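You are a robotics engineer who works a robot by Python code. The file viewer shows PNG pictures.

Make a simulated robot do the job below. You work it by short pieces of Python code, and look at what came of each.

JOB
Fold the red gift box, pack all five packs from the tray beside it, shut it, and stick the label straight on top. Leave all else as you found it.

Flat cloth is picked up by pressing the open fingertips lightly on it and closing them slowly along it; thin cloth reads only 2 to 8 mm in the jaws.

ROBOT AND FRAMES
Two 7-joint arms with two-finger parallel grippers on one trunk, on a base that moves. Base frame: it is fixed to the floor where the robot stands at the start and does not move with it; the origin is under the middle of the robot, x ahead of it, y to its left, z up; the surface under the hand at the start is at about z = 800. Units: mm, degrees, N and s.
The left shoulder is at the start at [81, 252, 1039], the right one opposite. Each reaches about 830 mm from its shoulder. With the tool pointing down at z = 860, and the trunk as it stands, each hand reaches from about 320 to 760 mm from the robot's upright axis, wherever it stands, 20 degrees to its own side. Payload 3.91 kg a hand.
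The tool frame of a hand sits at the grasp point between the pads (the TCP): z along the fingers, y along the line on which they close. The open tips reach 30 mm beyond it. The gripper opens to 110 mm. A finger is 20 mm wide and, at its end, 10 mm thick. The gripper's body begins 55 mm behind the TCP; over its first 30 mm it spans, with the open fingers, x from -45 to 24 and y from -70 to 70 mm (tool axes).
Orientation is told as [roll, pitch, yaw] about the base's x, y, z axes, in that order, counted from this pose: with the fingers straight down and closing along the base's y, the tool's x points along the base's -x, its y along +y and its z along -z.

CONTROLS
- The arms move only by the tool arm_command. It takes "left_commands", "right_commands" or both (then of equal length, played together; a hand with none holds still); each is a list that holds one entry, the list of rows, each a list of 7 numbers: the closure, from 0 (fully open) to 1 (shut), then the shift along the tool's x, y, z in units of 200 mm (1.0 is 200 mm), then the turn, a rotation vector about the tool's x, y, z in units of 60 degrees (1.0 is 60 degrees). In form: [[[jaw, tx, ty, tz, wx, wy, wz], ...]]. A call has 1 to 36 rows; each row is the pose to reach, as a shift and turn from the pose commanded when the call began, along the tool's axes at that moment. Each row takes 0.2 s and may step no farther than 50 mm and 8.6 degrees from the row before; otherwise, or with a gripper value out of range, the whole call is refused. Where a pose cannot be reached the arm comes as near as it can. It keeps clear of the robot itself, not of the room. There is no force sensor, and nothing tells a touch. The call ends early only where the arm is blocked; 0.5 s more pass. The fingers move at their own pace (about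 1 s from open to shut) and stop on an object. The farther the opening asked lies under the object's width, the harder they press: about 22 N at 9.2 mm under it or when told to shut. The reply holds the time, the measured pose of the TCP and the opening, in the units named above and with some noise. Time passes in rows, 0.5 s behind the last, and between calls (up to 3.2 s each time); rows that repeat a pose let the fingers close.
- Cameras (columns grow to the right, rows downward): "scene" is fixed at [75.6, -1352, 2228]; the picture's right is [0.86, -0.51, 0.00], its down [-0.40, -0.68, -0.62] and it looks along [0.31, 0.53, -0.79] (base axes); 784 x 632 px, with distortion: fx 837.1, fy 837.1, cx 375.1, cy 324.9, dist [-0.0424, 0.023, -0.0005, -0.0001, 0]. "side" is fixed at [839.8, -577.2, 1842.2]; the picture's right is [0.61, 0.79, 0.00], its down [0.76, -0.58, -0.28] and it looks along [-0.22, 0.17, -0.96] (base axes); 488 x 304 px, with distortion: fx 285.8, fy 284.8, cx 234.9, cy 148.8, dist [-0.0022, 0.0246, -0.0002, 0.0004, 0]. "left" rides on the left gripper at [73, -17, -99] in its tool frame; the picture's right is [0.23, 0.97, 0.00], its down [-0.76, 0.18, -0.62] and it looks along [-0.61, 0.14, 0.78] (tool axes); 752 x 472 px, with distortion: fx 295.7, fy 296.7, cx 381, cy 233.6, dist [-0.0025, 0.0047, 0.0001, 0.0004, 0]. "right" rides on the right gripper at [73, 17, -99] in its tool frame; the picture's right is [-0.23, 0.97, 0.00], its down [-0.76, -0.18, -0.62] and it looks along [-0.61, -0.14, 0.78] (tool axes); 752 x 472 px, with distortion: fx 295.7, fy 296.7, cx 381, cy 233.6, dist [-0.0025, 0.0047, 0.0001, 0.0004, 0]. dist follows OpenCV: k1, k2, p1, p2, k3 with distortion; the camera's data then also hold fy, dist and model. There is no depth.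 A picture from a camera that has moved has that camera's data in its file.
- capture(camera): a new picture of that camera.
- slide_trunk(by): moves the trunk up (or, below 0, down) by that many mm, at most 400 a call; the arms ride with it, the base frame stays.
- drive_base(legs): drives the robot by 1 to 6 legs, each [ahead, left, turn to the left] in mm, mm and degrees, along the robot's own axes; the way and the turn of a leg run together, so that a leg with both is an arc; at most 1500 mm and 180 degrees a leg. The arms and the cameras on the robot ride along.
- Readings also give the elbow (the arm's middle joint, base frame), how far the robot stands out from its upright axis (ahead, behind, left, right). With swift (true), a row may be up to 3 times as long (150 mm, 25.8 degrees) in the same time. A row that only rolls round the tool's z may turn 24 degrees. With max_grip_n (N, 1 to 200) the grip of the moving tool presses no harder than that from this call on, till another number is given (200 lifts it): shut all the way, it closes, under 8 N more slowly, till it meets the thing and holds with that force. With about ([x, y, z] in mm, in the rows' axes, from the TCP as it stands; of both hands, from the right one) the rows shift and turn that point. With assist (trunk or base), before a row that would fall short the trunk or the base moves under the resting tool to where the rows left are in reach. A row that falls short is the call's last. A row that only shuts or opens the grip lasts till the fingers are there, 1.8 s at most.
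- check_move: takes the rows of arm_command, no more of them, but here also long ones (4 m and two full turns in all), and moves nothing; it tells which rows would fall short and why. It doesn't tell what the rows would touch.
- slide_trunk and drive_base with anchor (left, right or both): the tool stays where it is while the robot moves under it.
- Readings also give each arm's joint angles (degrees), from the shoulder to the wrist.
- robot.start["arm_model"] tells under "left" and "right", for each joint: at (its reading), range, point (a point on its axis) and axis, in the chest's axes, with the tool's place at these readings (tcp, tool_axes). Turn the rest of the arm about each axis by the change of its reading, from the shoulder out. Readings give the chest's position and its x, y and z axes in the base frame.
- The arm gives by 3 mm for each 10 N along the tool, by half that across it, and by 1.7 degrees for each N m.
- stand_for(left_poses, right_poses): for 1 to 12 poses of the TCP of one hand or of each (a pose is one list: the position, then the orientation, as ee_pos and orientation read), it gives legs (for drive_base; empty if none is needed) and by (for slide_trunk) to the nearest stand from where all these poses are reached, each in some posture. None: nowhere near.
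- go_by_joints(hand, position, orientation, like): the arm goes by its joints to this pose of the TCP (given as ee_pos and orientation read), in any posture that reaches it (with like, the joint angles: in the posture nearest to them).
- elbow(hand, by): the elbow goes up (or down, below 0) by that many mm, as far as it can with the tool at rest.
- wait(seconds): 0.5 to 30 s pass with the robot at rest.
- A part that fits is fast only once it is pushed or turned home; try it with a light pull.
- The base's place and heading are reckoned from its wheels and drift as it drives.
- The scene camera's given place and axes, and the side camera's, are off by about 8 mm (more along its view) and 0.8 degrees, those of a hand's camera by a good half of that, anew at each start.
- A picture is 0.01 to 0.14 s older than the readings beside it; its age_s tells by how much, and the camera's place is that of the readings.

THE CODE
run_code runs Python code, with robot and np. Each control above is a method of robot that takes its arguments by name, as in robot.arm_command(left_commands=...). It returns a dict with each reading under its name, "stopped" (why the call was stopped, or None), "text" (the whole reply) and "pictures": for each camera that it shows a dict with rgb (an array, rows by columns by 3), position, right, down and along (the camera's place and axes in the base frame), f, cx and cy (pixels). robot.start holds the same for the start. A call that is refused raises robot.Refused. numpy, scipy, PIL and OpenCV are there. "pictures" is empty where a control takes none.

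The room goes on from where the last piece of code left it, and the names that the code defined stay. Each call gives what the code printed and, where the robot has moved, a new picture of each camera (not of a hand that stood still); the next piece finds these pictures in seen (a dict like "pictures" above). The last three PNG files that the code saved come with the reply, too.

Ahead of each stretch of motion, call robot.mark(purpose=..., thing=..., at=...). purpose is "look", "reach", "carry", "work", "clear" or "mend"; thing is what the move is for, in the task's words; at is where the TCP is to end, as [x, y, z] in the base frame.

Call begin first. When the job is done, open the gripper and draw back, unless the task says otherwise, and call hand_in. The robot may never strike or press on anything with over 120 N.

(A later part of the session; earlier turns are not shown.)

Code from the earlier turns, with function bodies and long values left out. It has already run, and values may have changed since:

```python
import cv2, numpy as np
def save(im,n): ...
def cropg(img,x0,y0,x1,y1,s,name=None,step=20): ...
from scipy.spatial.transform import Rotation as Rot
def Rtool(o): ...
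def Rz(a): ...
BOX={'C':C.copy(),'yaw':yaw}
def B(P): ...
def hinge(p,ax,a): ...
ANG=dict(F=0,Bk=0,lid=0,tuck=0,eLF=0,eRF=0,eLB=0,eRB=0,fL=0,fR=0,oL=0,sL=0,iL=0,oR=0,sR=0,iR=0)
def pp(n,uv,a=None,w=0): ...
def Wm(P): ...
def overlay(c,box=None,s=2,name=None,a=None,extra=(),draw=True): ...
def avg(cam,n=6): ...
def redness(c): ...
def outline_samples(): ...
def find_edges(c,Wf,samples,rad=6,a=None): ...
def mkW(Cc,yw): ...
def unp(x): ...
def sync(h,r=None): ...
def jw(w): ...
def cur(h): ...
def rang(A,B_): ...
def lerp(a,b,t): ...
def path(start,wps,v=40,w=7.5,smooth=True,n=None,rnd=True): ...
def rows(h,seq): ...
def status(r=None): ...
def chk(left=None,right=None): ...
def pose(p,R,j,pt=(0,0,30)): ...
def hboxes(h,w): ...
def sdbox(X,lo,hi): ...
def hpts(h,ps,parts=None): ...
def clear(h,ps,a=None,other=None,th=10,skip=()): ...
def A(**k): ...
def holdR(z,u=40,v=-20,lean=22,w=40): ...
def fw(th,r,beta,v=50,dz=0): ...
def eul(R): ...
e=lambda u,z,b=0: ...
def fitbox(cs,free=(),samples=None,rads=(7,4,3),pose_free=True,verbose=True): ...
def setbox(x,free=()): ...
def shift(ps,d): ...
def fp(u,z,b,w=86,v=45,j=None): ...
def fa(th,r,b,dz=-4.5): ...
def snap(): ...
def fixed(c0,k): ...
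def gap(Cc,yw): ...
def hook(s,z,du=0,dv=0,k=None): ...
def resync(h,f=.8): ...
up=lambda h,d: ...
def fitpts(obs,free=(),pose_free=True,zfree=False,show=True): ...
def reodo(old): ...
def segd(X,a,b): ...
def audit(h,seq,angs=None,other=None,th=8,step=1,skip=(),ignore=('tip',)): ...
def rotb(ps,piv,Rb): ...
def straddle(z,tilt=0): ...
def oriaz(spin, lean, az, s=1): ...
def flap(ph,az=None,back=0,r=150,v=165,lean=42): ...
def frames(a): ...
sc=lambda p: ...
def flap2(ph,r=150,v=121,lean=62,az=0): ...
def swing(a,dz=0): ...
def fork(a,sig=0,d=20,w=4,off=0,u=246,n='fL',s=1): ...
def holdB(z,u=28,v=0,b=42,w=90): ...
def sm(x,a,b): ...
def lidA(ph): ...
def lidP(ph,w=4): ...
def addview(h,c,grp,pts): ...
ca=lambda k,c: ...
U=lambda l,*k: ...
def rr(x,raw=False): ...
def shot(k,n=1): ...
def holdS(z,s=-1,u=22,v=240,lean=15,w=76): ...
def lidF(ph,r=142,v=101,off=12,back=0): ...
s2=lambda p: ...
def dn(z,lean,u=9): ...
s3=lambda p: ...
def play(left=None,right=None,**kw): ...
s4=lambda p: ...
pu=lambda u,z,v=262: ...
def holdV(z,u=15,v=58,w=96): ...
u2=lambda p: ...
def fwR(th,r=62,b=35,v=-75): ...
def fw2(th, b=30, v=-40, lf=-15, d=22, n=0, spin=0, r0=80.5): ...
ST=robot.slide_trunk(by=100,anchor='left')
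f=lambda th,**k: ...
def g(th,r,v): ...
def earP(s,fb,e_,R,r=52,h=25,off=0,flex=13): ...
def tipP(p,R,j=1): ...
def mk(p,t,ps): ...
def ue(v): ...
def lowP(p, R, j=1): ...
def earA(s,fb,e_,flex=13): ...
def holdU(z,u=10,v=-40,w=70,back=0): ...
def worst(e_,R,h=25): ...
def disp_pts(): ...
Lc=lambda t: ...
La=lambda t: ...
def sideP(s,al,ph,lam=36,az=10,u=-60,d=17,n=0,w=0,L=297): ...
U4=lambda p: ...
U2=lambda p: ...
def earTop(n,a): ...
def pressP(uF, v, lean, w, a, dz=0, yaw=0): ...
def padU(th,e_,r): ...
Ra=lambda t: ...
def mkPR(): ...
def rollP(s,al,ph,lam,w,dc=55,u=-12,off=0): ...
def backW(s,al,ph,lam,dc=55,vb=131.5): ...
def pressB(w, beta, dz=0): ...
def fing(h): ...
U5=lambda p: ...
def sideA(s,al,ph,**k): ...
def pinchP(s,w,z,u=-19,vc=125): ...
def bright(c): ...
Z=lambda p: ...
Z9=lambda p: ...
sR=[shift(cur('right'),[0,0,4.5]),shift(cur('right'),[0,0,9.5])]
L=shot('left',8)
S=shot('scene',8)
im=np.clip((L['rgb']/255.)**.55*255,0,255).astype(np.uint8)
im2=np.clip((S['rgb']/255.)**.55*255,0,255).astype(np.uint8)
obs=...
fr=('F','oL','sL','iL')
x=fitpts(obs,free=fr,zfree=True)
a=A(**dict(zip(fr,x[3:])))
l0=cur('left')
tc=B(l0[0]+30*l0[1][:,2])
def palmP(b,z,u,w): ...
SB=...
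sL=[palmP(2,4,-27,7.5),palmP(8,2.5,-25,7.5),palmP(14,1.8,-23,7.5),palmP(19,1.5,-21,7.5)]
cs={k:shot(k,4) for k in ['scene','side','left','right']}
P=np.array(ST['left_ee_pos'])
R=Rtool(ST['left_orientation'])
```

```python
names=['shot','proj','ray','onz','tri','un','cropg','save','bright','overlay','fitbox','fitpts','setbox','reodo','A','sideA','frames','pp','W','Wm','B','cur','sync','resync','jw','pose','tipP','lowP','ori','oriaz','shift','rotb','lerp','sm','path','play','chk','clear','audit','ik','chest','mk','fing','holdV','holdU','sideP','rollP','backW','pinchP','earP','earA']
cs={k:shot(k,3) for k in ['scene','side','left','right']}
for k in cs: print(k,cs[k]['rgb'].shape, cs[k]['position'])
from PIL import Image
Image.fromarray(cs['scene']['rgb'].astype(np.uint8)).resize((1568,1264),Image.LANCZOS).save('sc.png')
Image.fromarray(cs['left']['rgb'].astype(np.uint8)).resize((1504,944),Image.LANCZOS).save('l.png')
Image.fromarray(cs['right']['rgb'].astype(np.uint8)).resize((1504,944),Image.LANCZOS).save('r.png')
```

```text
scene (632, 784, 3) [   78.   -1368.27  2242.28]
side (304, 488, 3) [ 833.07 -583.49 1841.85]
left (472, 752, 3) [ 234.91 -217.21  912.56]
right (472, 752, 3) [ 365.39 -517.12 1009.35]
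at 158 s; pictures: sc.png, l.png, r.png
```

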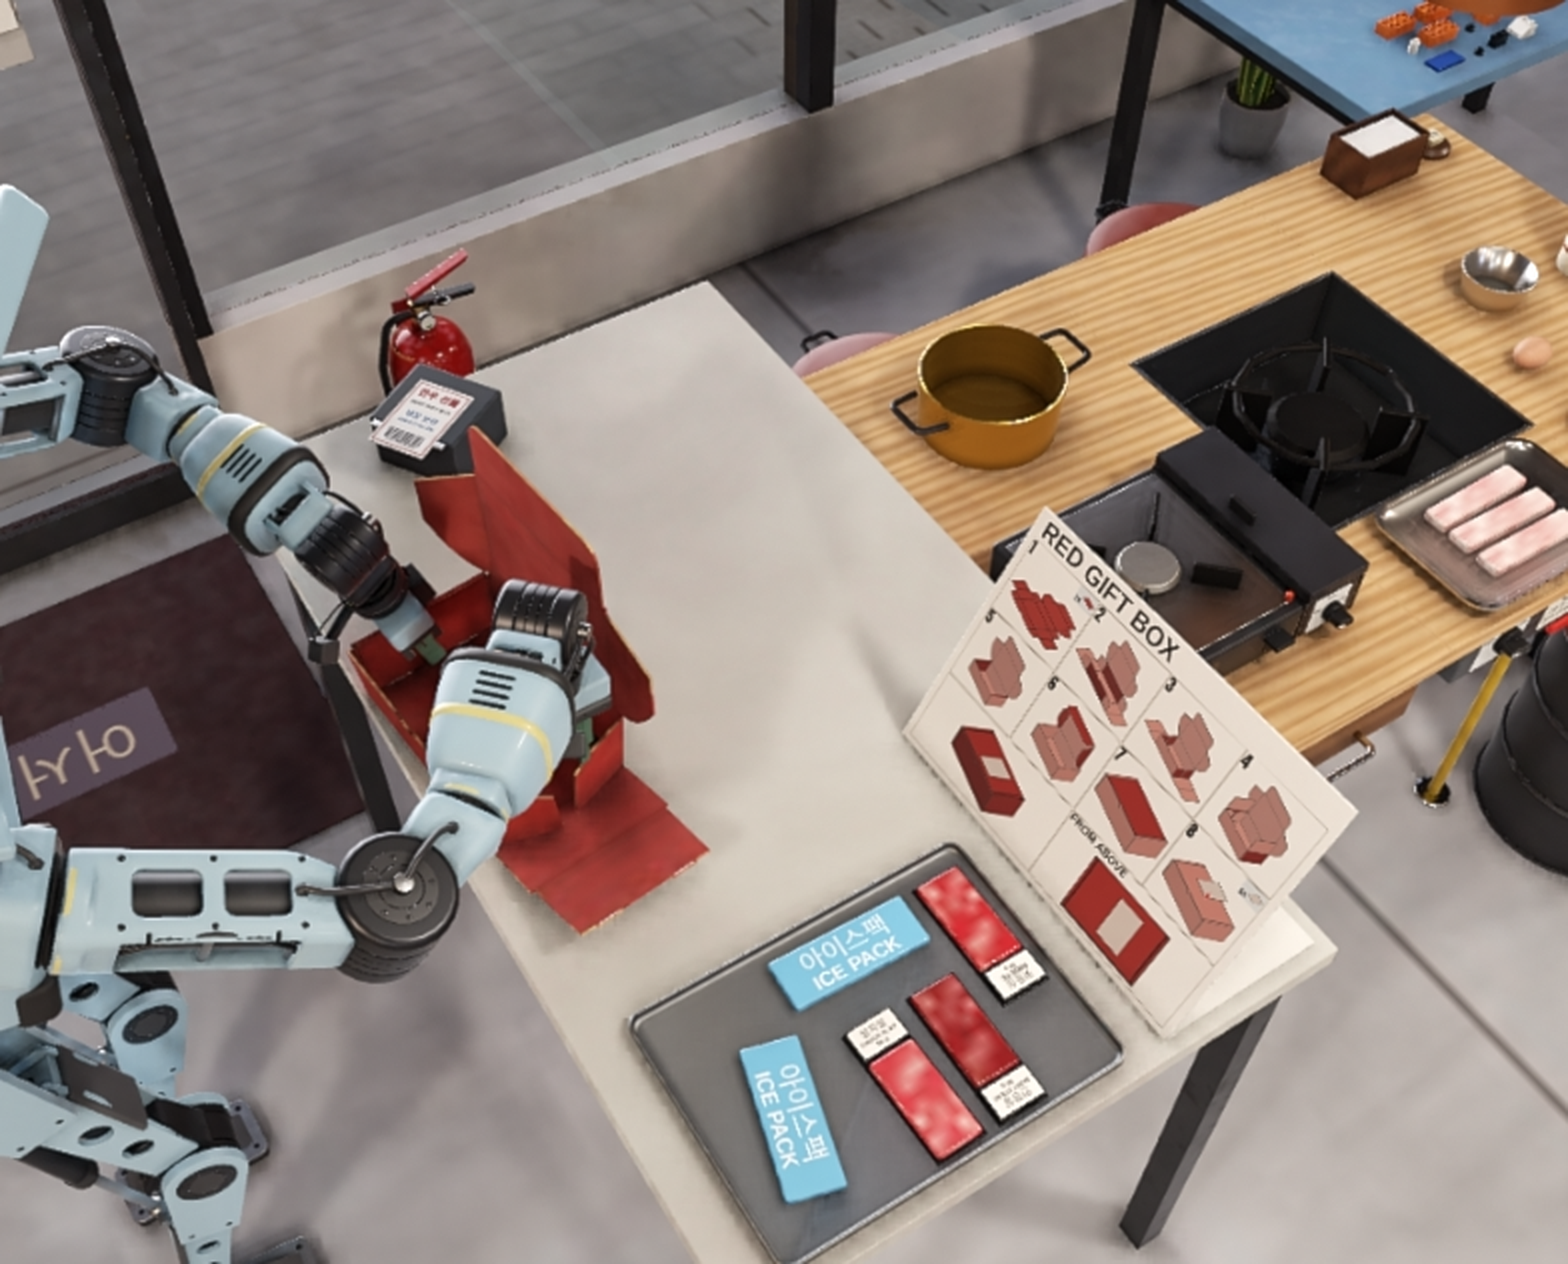

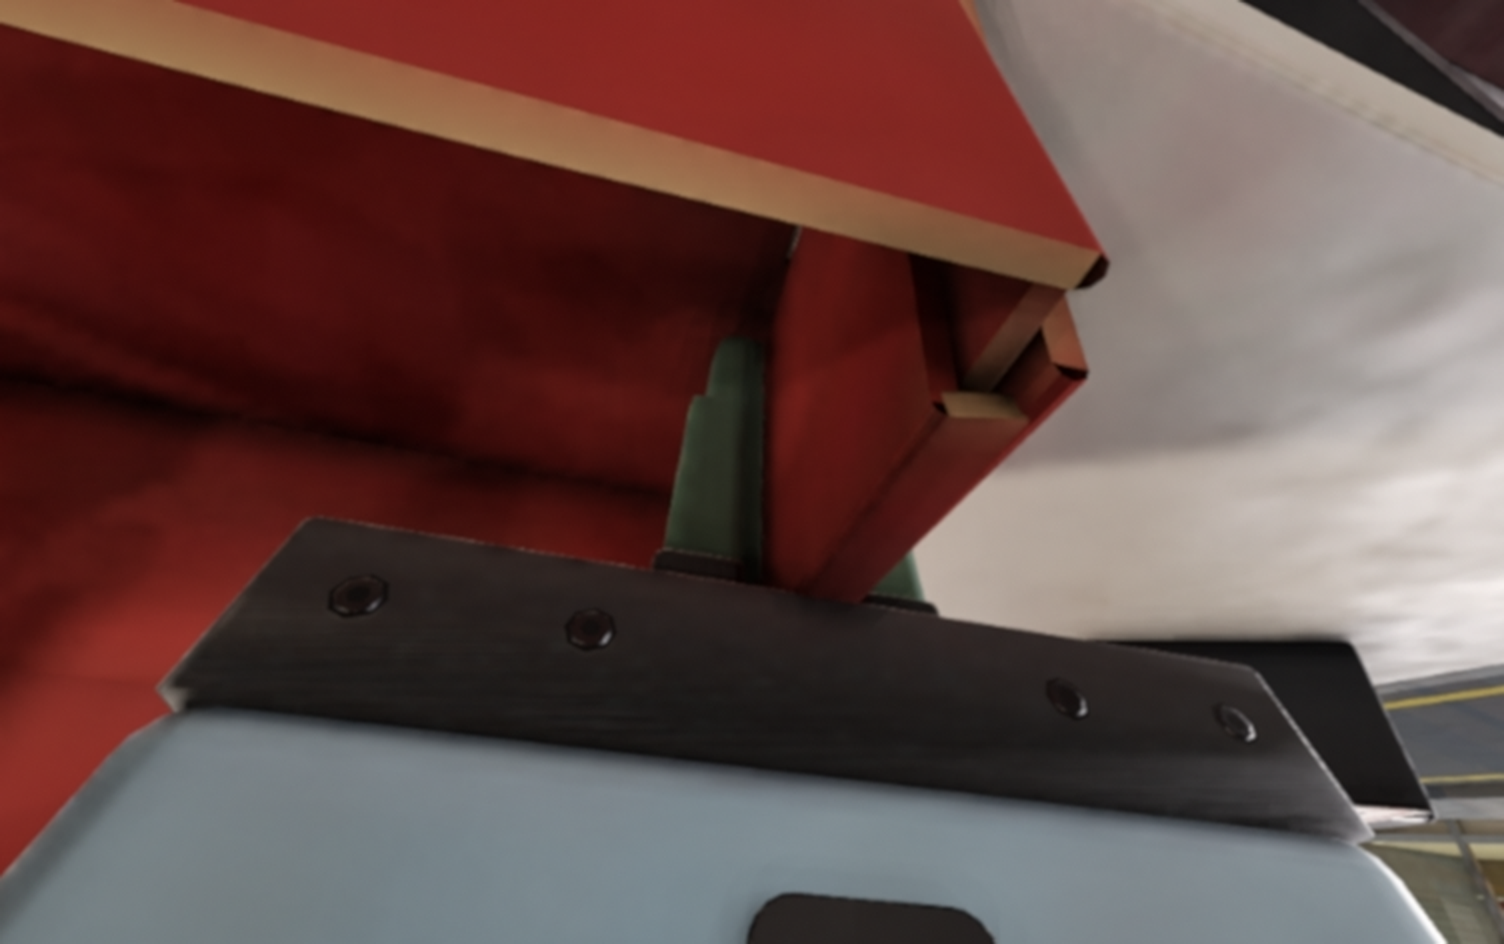

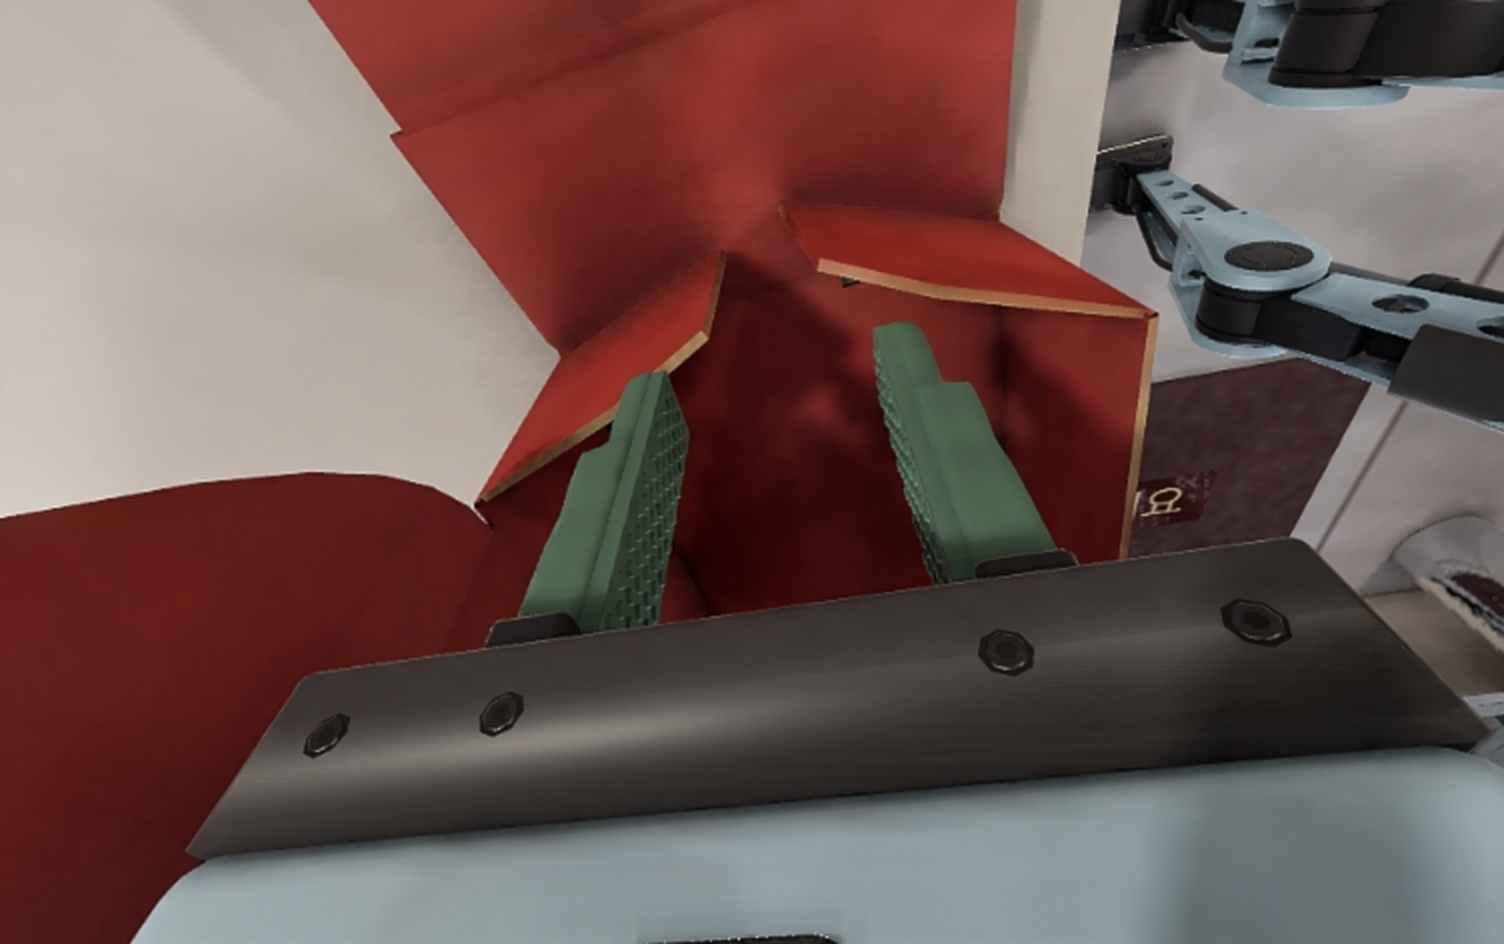

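```python
R_=cs['right'];L_=cs['left'];S_=cs['scene']
h2=lambda x,y:np.array([x/2-.25,y/2-.25])
obs=[(R_,'oR',(-82,-128.5,0),h2(1000,218)),(R_,'oR',(82,-128.5,0),h2(558,352)),(R_,'oR',(82,-208.5,0),h2(396,133)),
(R_,'F',(-162,-125,-1.5),h2(1153,316)),(R_,'Bk',(161,-125,-1.5),h2(480,502)),
(R_,'eRF',(-144,-201.5,-1.5),h2(820,265)),(R_,'eRF',(-156,-177,-1.5),h2(940,294)),(R_,'eRF',(-89,-201.5,-1.5),h2(782,208)),
(R_,'eRB',(144,-201.5,-1.5),h2(707,336)),(R_,'eRB',(89,-201.5,-1.5),h2(724,254)),
(L_,'F',(-162,125,-1.5),h2(1090,268)),
(S_,'iR',(-75,-294,0),h2(582,933)),(S_,'iR',(75,-294,0),h2(708,848))]
fr=('F','Bk','eRF','eRB','oR')
x=fitpts(obs,fr)
setbox(x,fr);print(BOX)
overlay(R_,None,2,'r.png')
overlay(bright(S_),(160,200,380,480),4,'sc.png')
overlay(bright(S_),(170,270,270,370),10,'l.png',draw=False)
status()
```

```text
shift [-12.2  -1.3   0. ] yaw 6.81 dz 0.0 {'F': 83.8, 'Bk': 86.0, 'eRF': 66.6, 'eRB': 74.3, 'oR': 16.3} res [1.3 2.2 1.2 0.9 3.1 0.4 1.4 0.6 0.6 0.3 0.4 3.2 2.5]
{'C': array([ 354.58, -307.58,  803.96]), 'yaw': np.float64(6.8072072683276375)}
left box [ -8.7 125.7  36.1] err(box axes) [ 1.3 -0.5  3. ] rot [-0.   0.8  0.4] w 9.4 q [ 76  26 -92  91  47 -74  80] elb [ 135   72 1097]
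right box [   1.8 -136.3  109.7] err(box axes) [ 0.2 -1.3  4.5] rot [ 0.1 -0.  -0.2] w 48.3 q [ 77  21 -70  72  66 -93 -47] elb [ 154 -647 1108]
t 157.9 stopped None
at 158 s; pictures: r.png, sc.png, l.png
```

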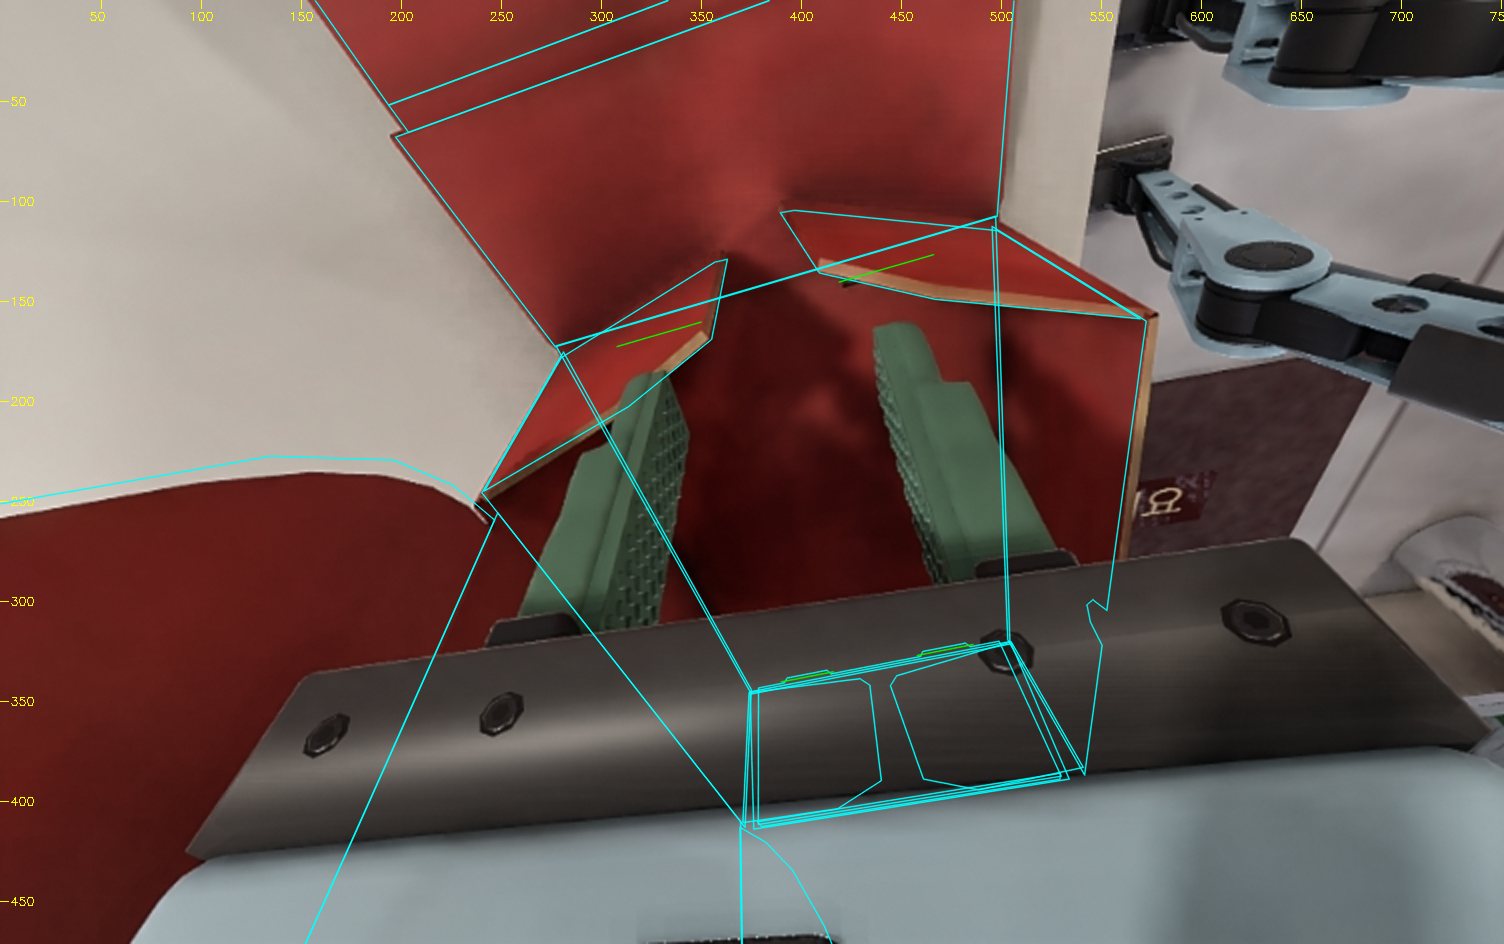

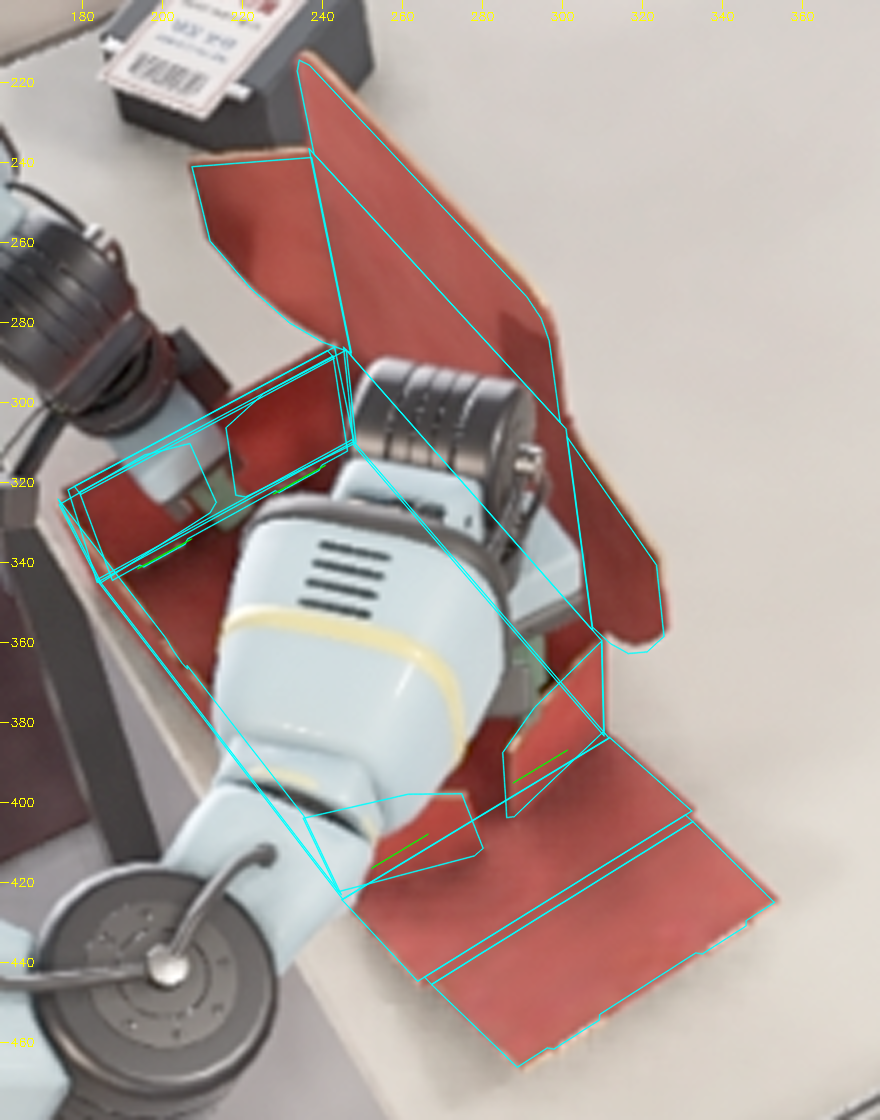

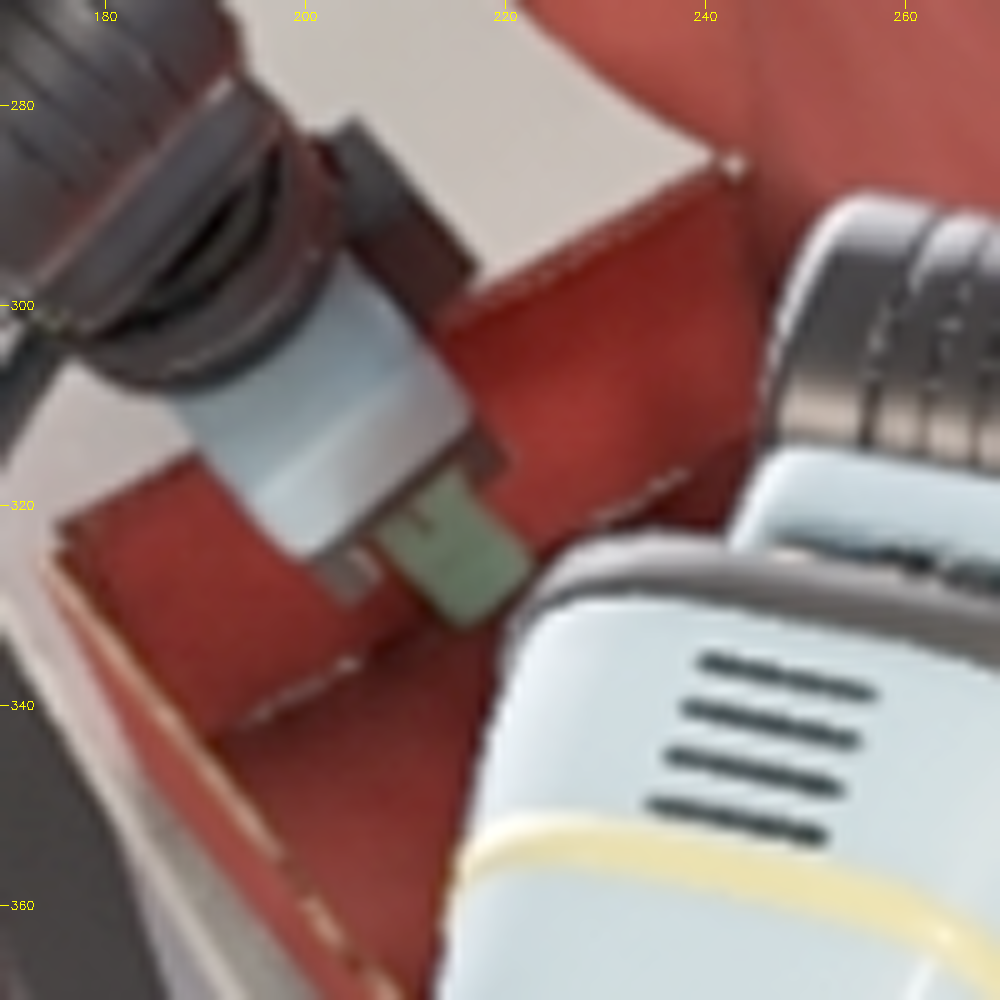

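```python
Lb=shot('left',8)
im=Lb['rgb'].astype(float); im=np.clip((im/255)**.5*255*1.1,0,255).astype(np.uint8)
c2={**Lb,'rgb':im}
overlay(c2,(350,90,440,190),10,'l.png',draw=False)
overlay(c2,(330,80,570,310),5,'l2.png',draw=True)
Sd=shot('side',8)
overlay(bright(Sd),(120,0,320,140),6,'sd.png',draw=False)
```

```text
at 158 s; pictures: l.png, l2.png, sd.png
```

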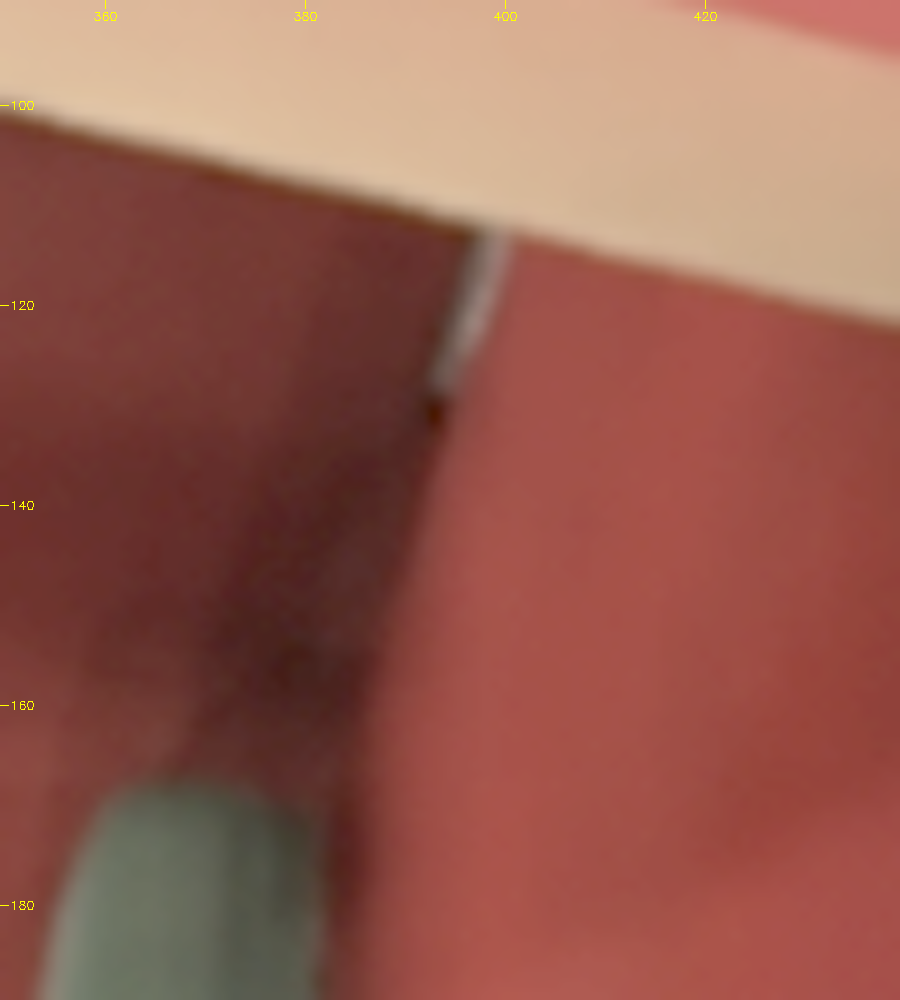

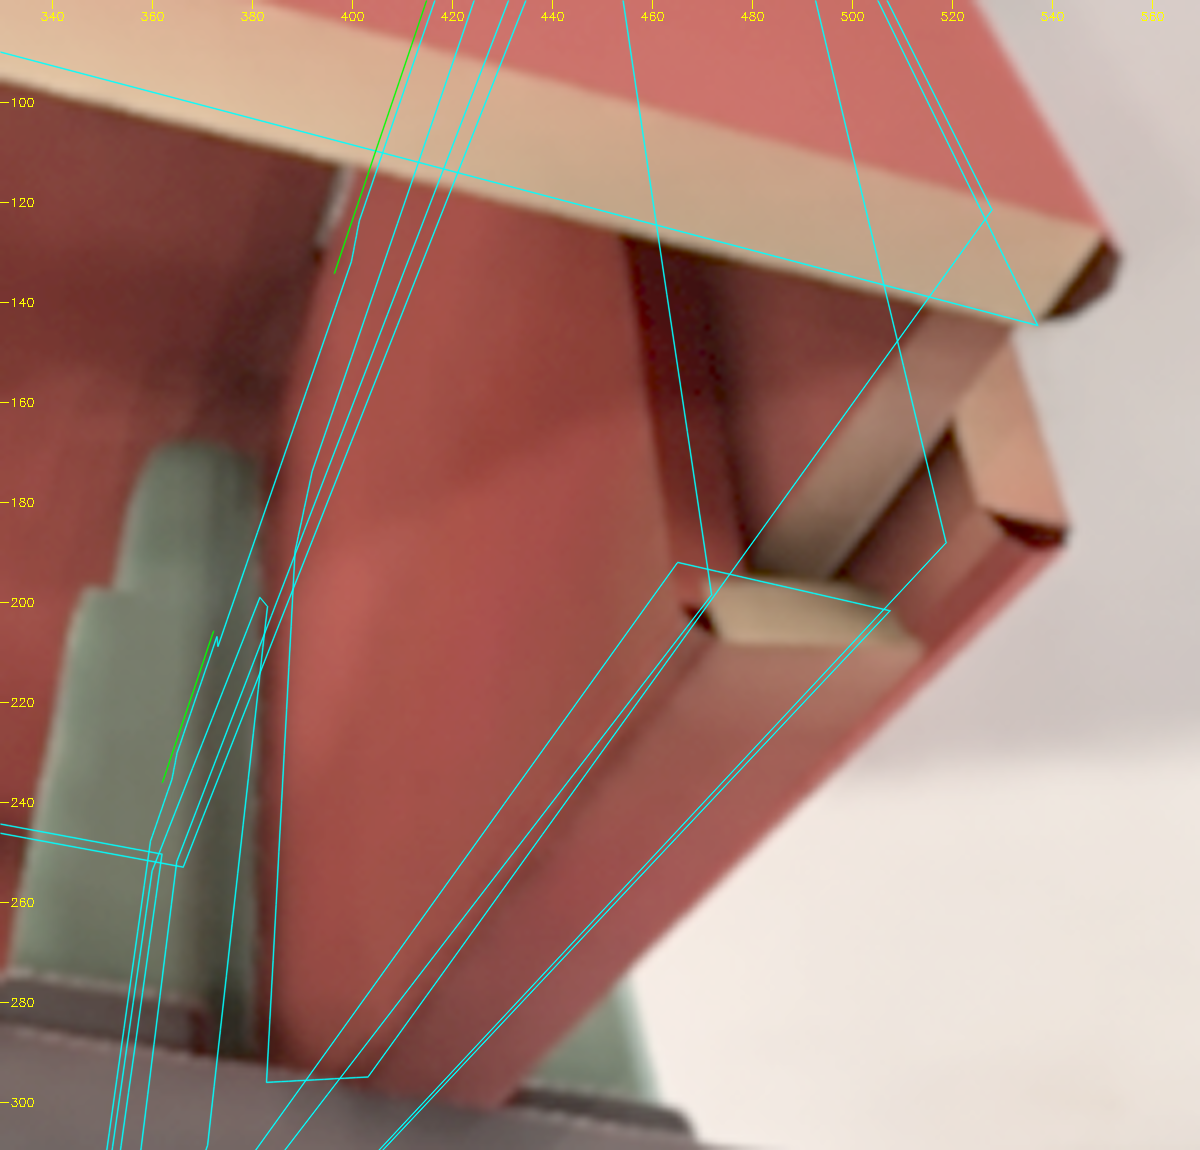

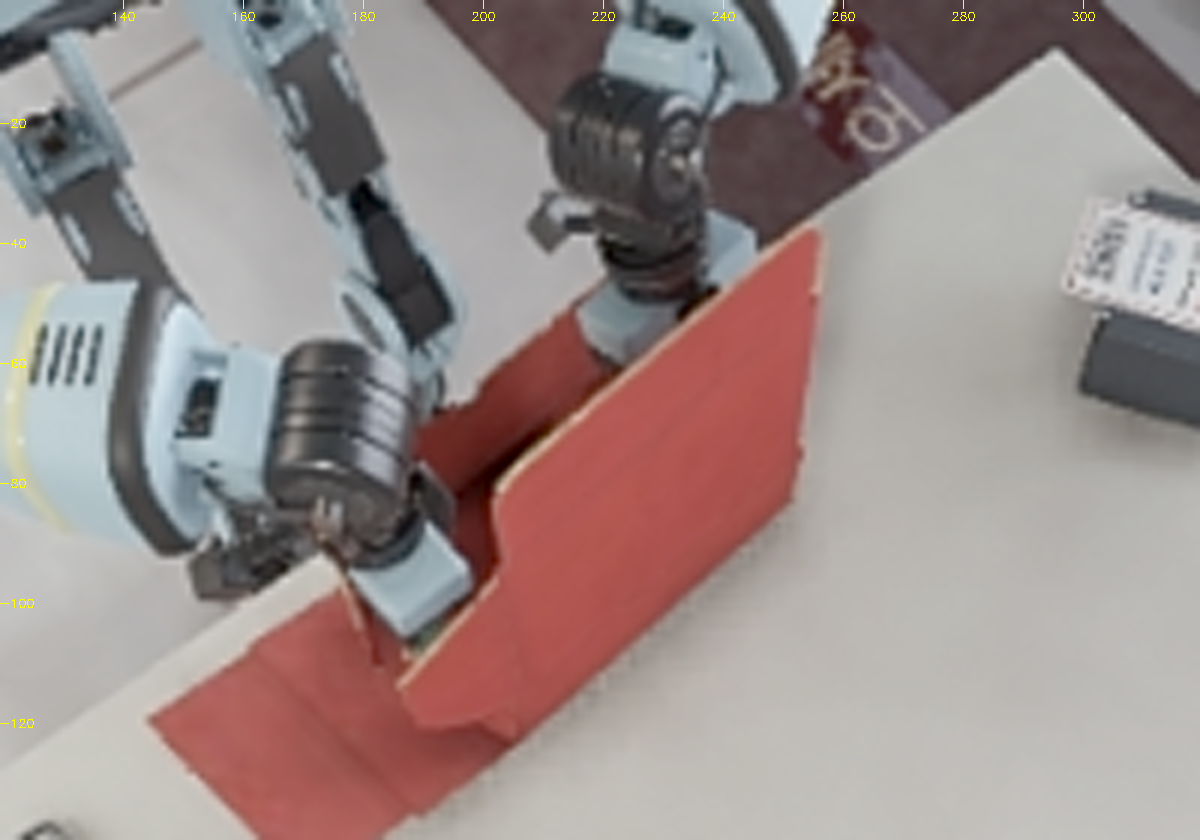

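```python
L0=shot('left',8)
p=shift(cur('left'),[0,0,-5])
mk('work','left inner wall of the box: press its tabs home',p)
r=play(left=path(cur('left'),[p],v=3,smooth=False))
print(r['text'])
L1=shot('left',8)
g=lambda c:{**c,'rgb':np.clip((c['rgb']/255.)**.55*255*1.05,0,255).astype(np.uint8)}
a=overlay(g(L0),(440,110,570,250),6,None,draw=False);b=overlay(g(L1),(440,110,570,250),6,None,draw=False)
save(np.hstack([a,b]),'l.png')
a=overlay(g(L0),(360,90,430,170),10,None,draw=False);b=overlay(g(L1),(360,90,430,170),10,None,draw=False)
save(np.hstack([a,b]),'l2.png')
```

```text
["left joints allow a turn about the tool's z of: [280.0, -150.0]"]
left box [ -8.5 123.8  35.3] err(box axes) [ 1.5 -2.5  7.2] rot [-0.   0.8  0.3] w 9.3 q [ 77  26 -92  91  48 -73  80] elb [ 132   73 1102]
right box [   0.6 -134.9  106.8] err(box axes) [-1.   0.   1.6] rot [ 0.1 -0.  -0.2] w 48.4 q [ 77  21 -70  72  66 -93 -47] elb [ 151 -650 1105]
t 158.5 stopped None
time: 158.5
left_ee_pos: [331.5, -185.7, 839.3]
left_orientation: [0.0, -18.2, 7.5]
left_width: 9.3
left_joint angles: [76.6, 26.2, -92.4, 90.6, 47.6, -72.8, 79.7]
left_elbow: [131.6, 72.7, 1102.2]
right_ee_pos: [371.2, -441.5, 910.8]
right_orientation: [2.6, -0.5, 93.6]
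right_width: 48.4
right_joint angles: [76.8, 21.3, -70.4, 72.2, 66.3, -92.7, -46.9]
right_elbow: [150.7, -650.1, 1105.4]
left joints allow a turn about the tool's z of: [280.0, -150.0]
trunk travel left (down, up): [-491.0, 23.0]
robot x, y, heading: [-166.8, -303.7, 0.5]
stands out: [600.0, 280.0, 438.0, 425.0]
chest position: [-163.9, -304.1, 1242.7]
chest axes: [[0.9756, 0.0059, -0.2194], [-0.0061, 1.0, 0.0], [0.2194, 0.0013, 0.9756]]
at 158 s; pictures: scene, side, l.png, l2.png
```

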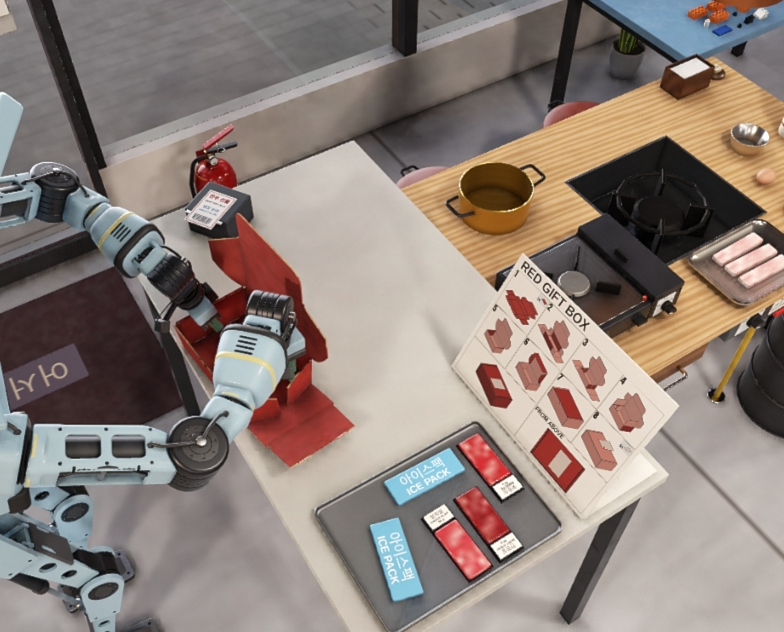

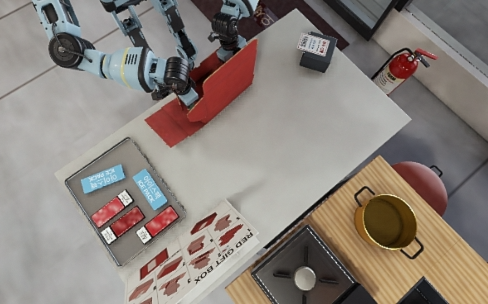

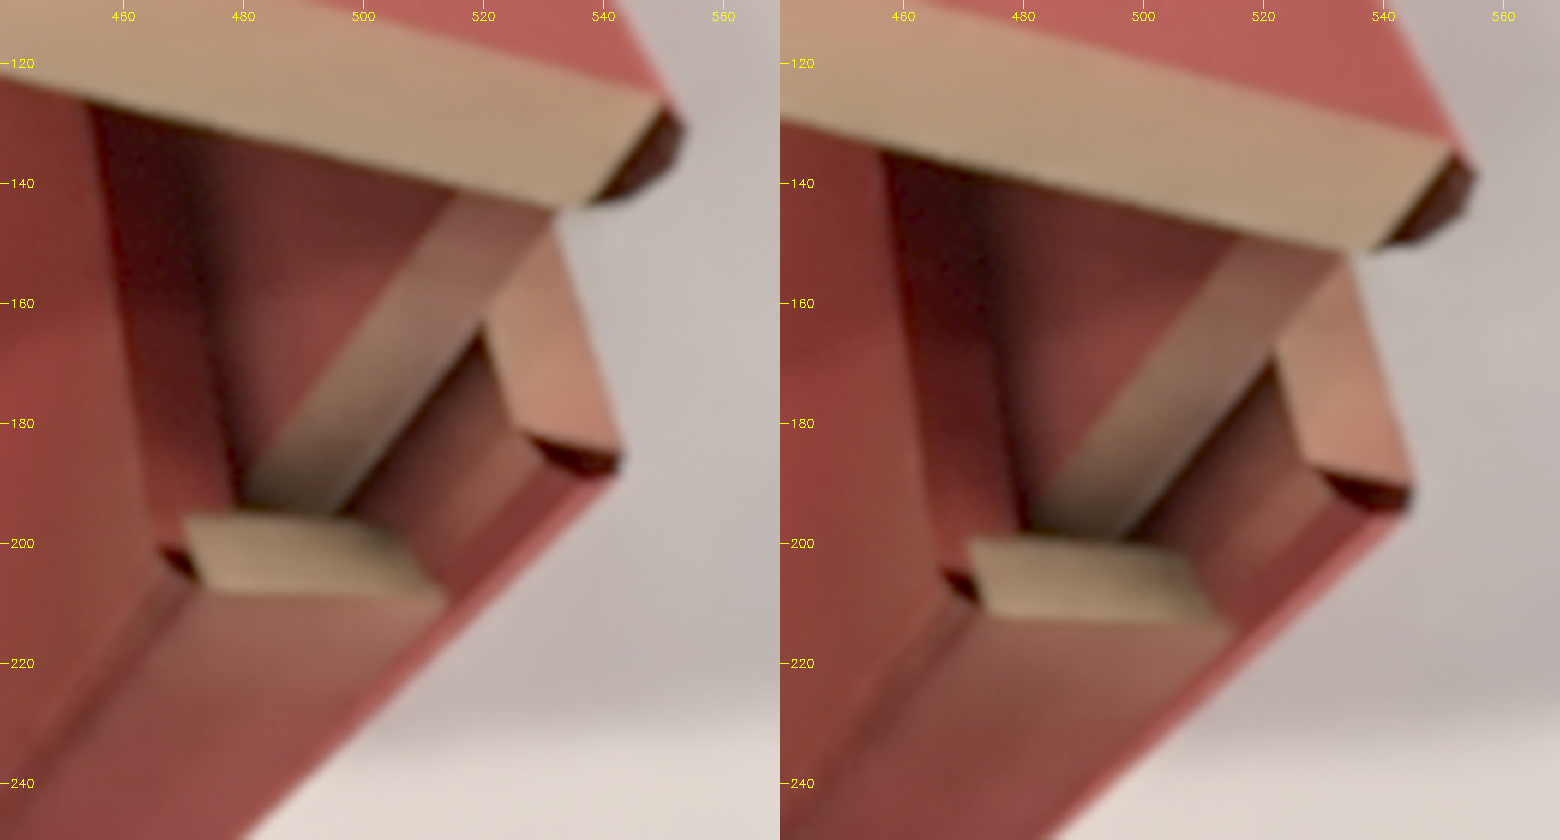

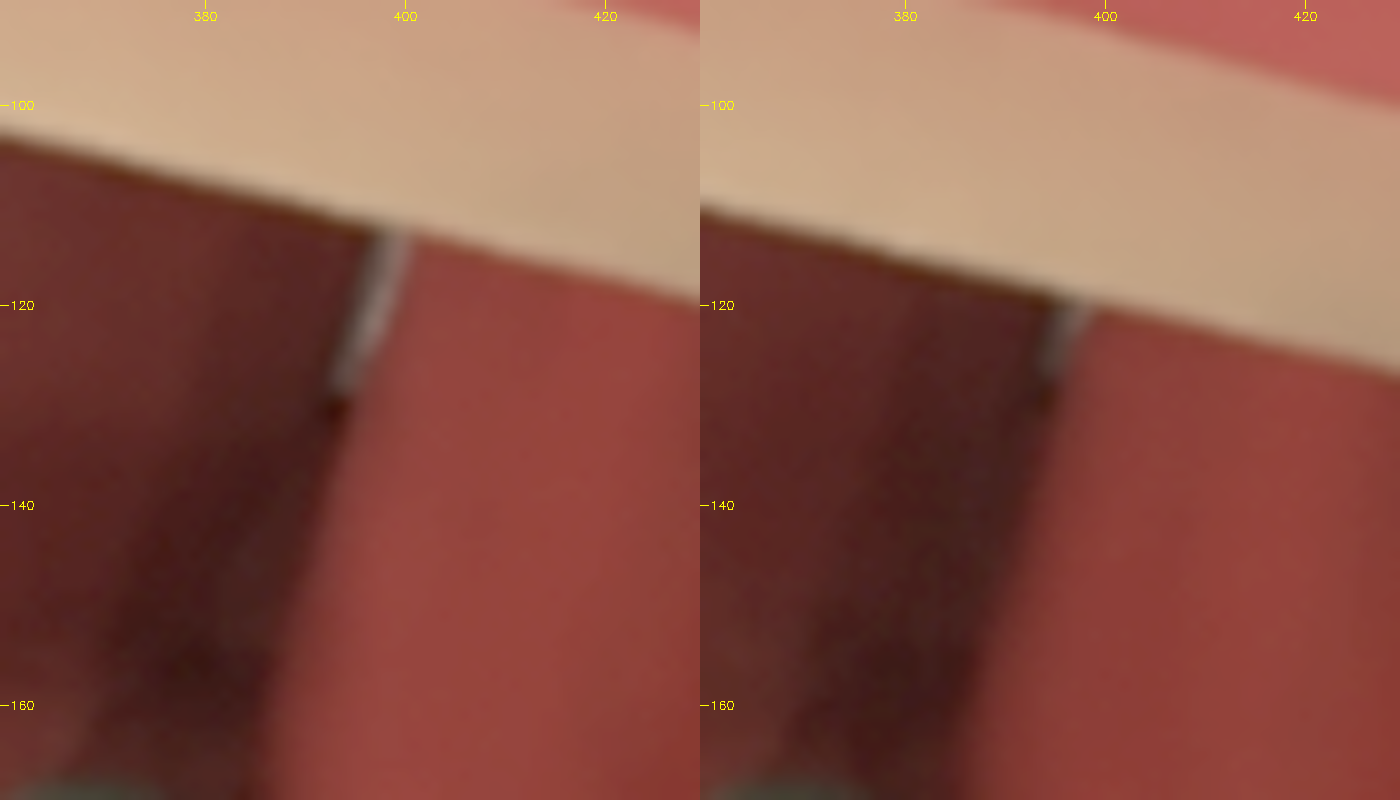

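```python
p0=cur('left');p1=(p0[0],p0[1],jw(24));p2=shift(p1,[1,-1.5,11])
mk('work','left inner wall of the box: let go to check that its tabs hold',p2)
r=play(left=[p1,p1,lerp(p1,p2,.5),p2])
L2=shot('left',8)
a=overlay(g(L1),(330,80,570,310),3,None,draw=False);b=overlay(g(L2),(330,80,570,310),3,None,draw=False)
save(np.hstack([a,b]),'l.png')
overlay(bright(shot('scene',8)),(170,270,270,370),10,'l2.png',draw=False)
```

```text
["left joints allow a turn about the tool's z of: [270.0, -150.0]"]
left box [-10.9 124.4  38.2] err(box axes) [-1.9 -0.3 -0.9] rot [-0.1 -0.1  0. ] w 24.7 q [ 77  27 -92  92  47 -73  80] elb [ 133   72 1101]
right box [   1.6 -136.2  109. ] err(box axes) [-0.  -1.2  3.8] rot [ 0.1 -0.2 -0.1] w 48.4 q [ 77  21 -70  72  66 -93 -47] elb [ 152 -649 1106]
t 160.7 stopped None
at 161 s; pictures: scene, left, side, l.png, l2.png
```

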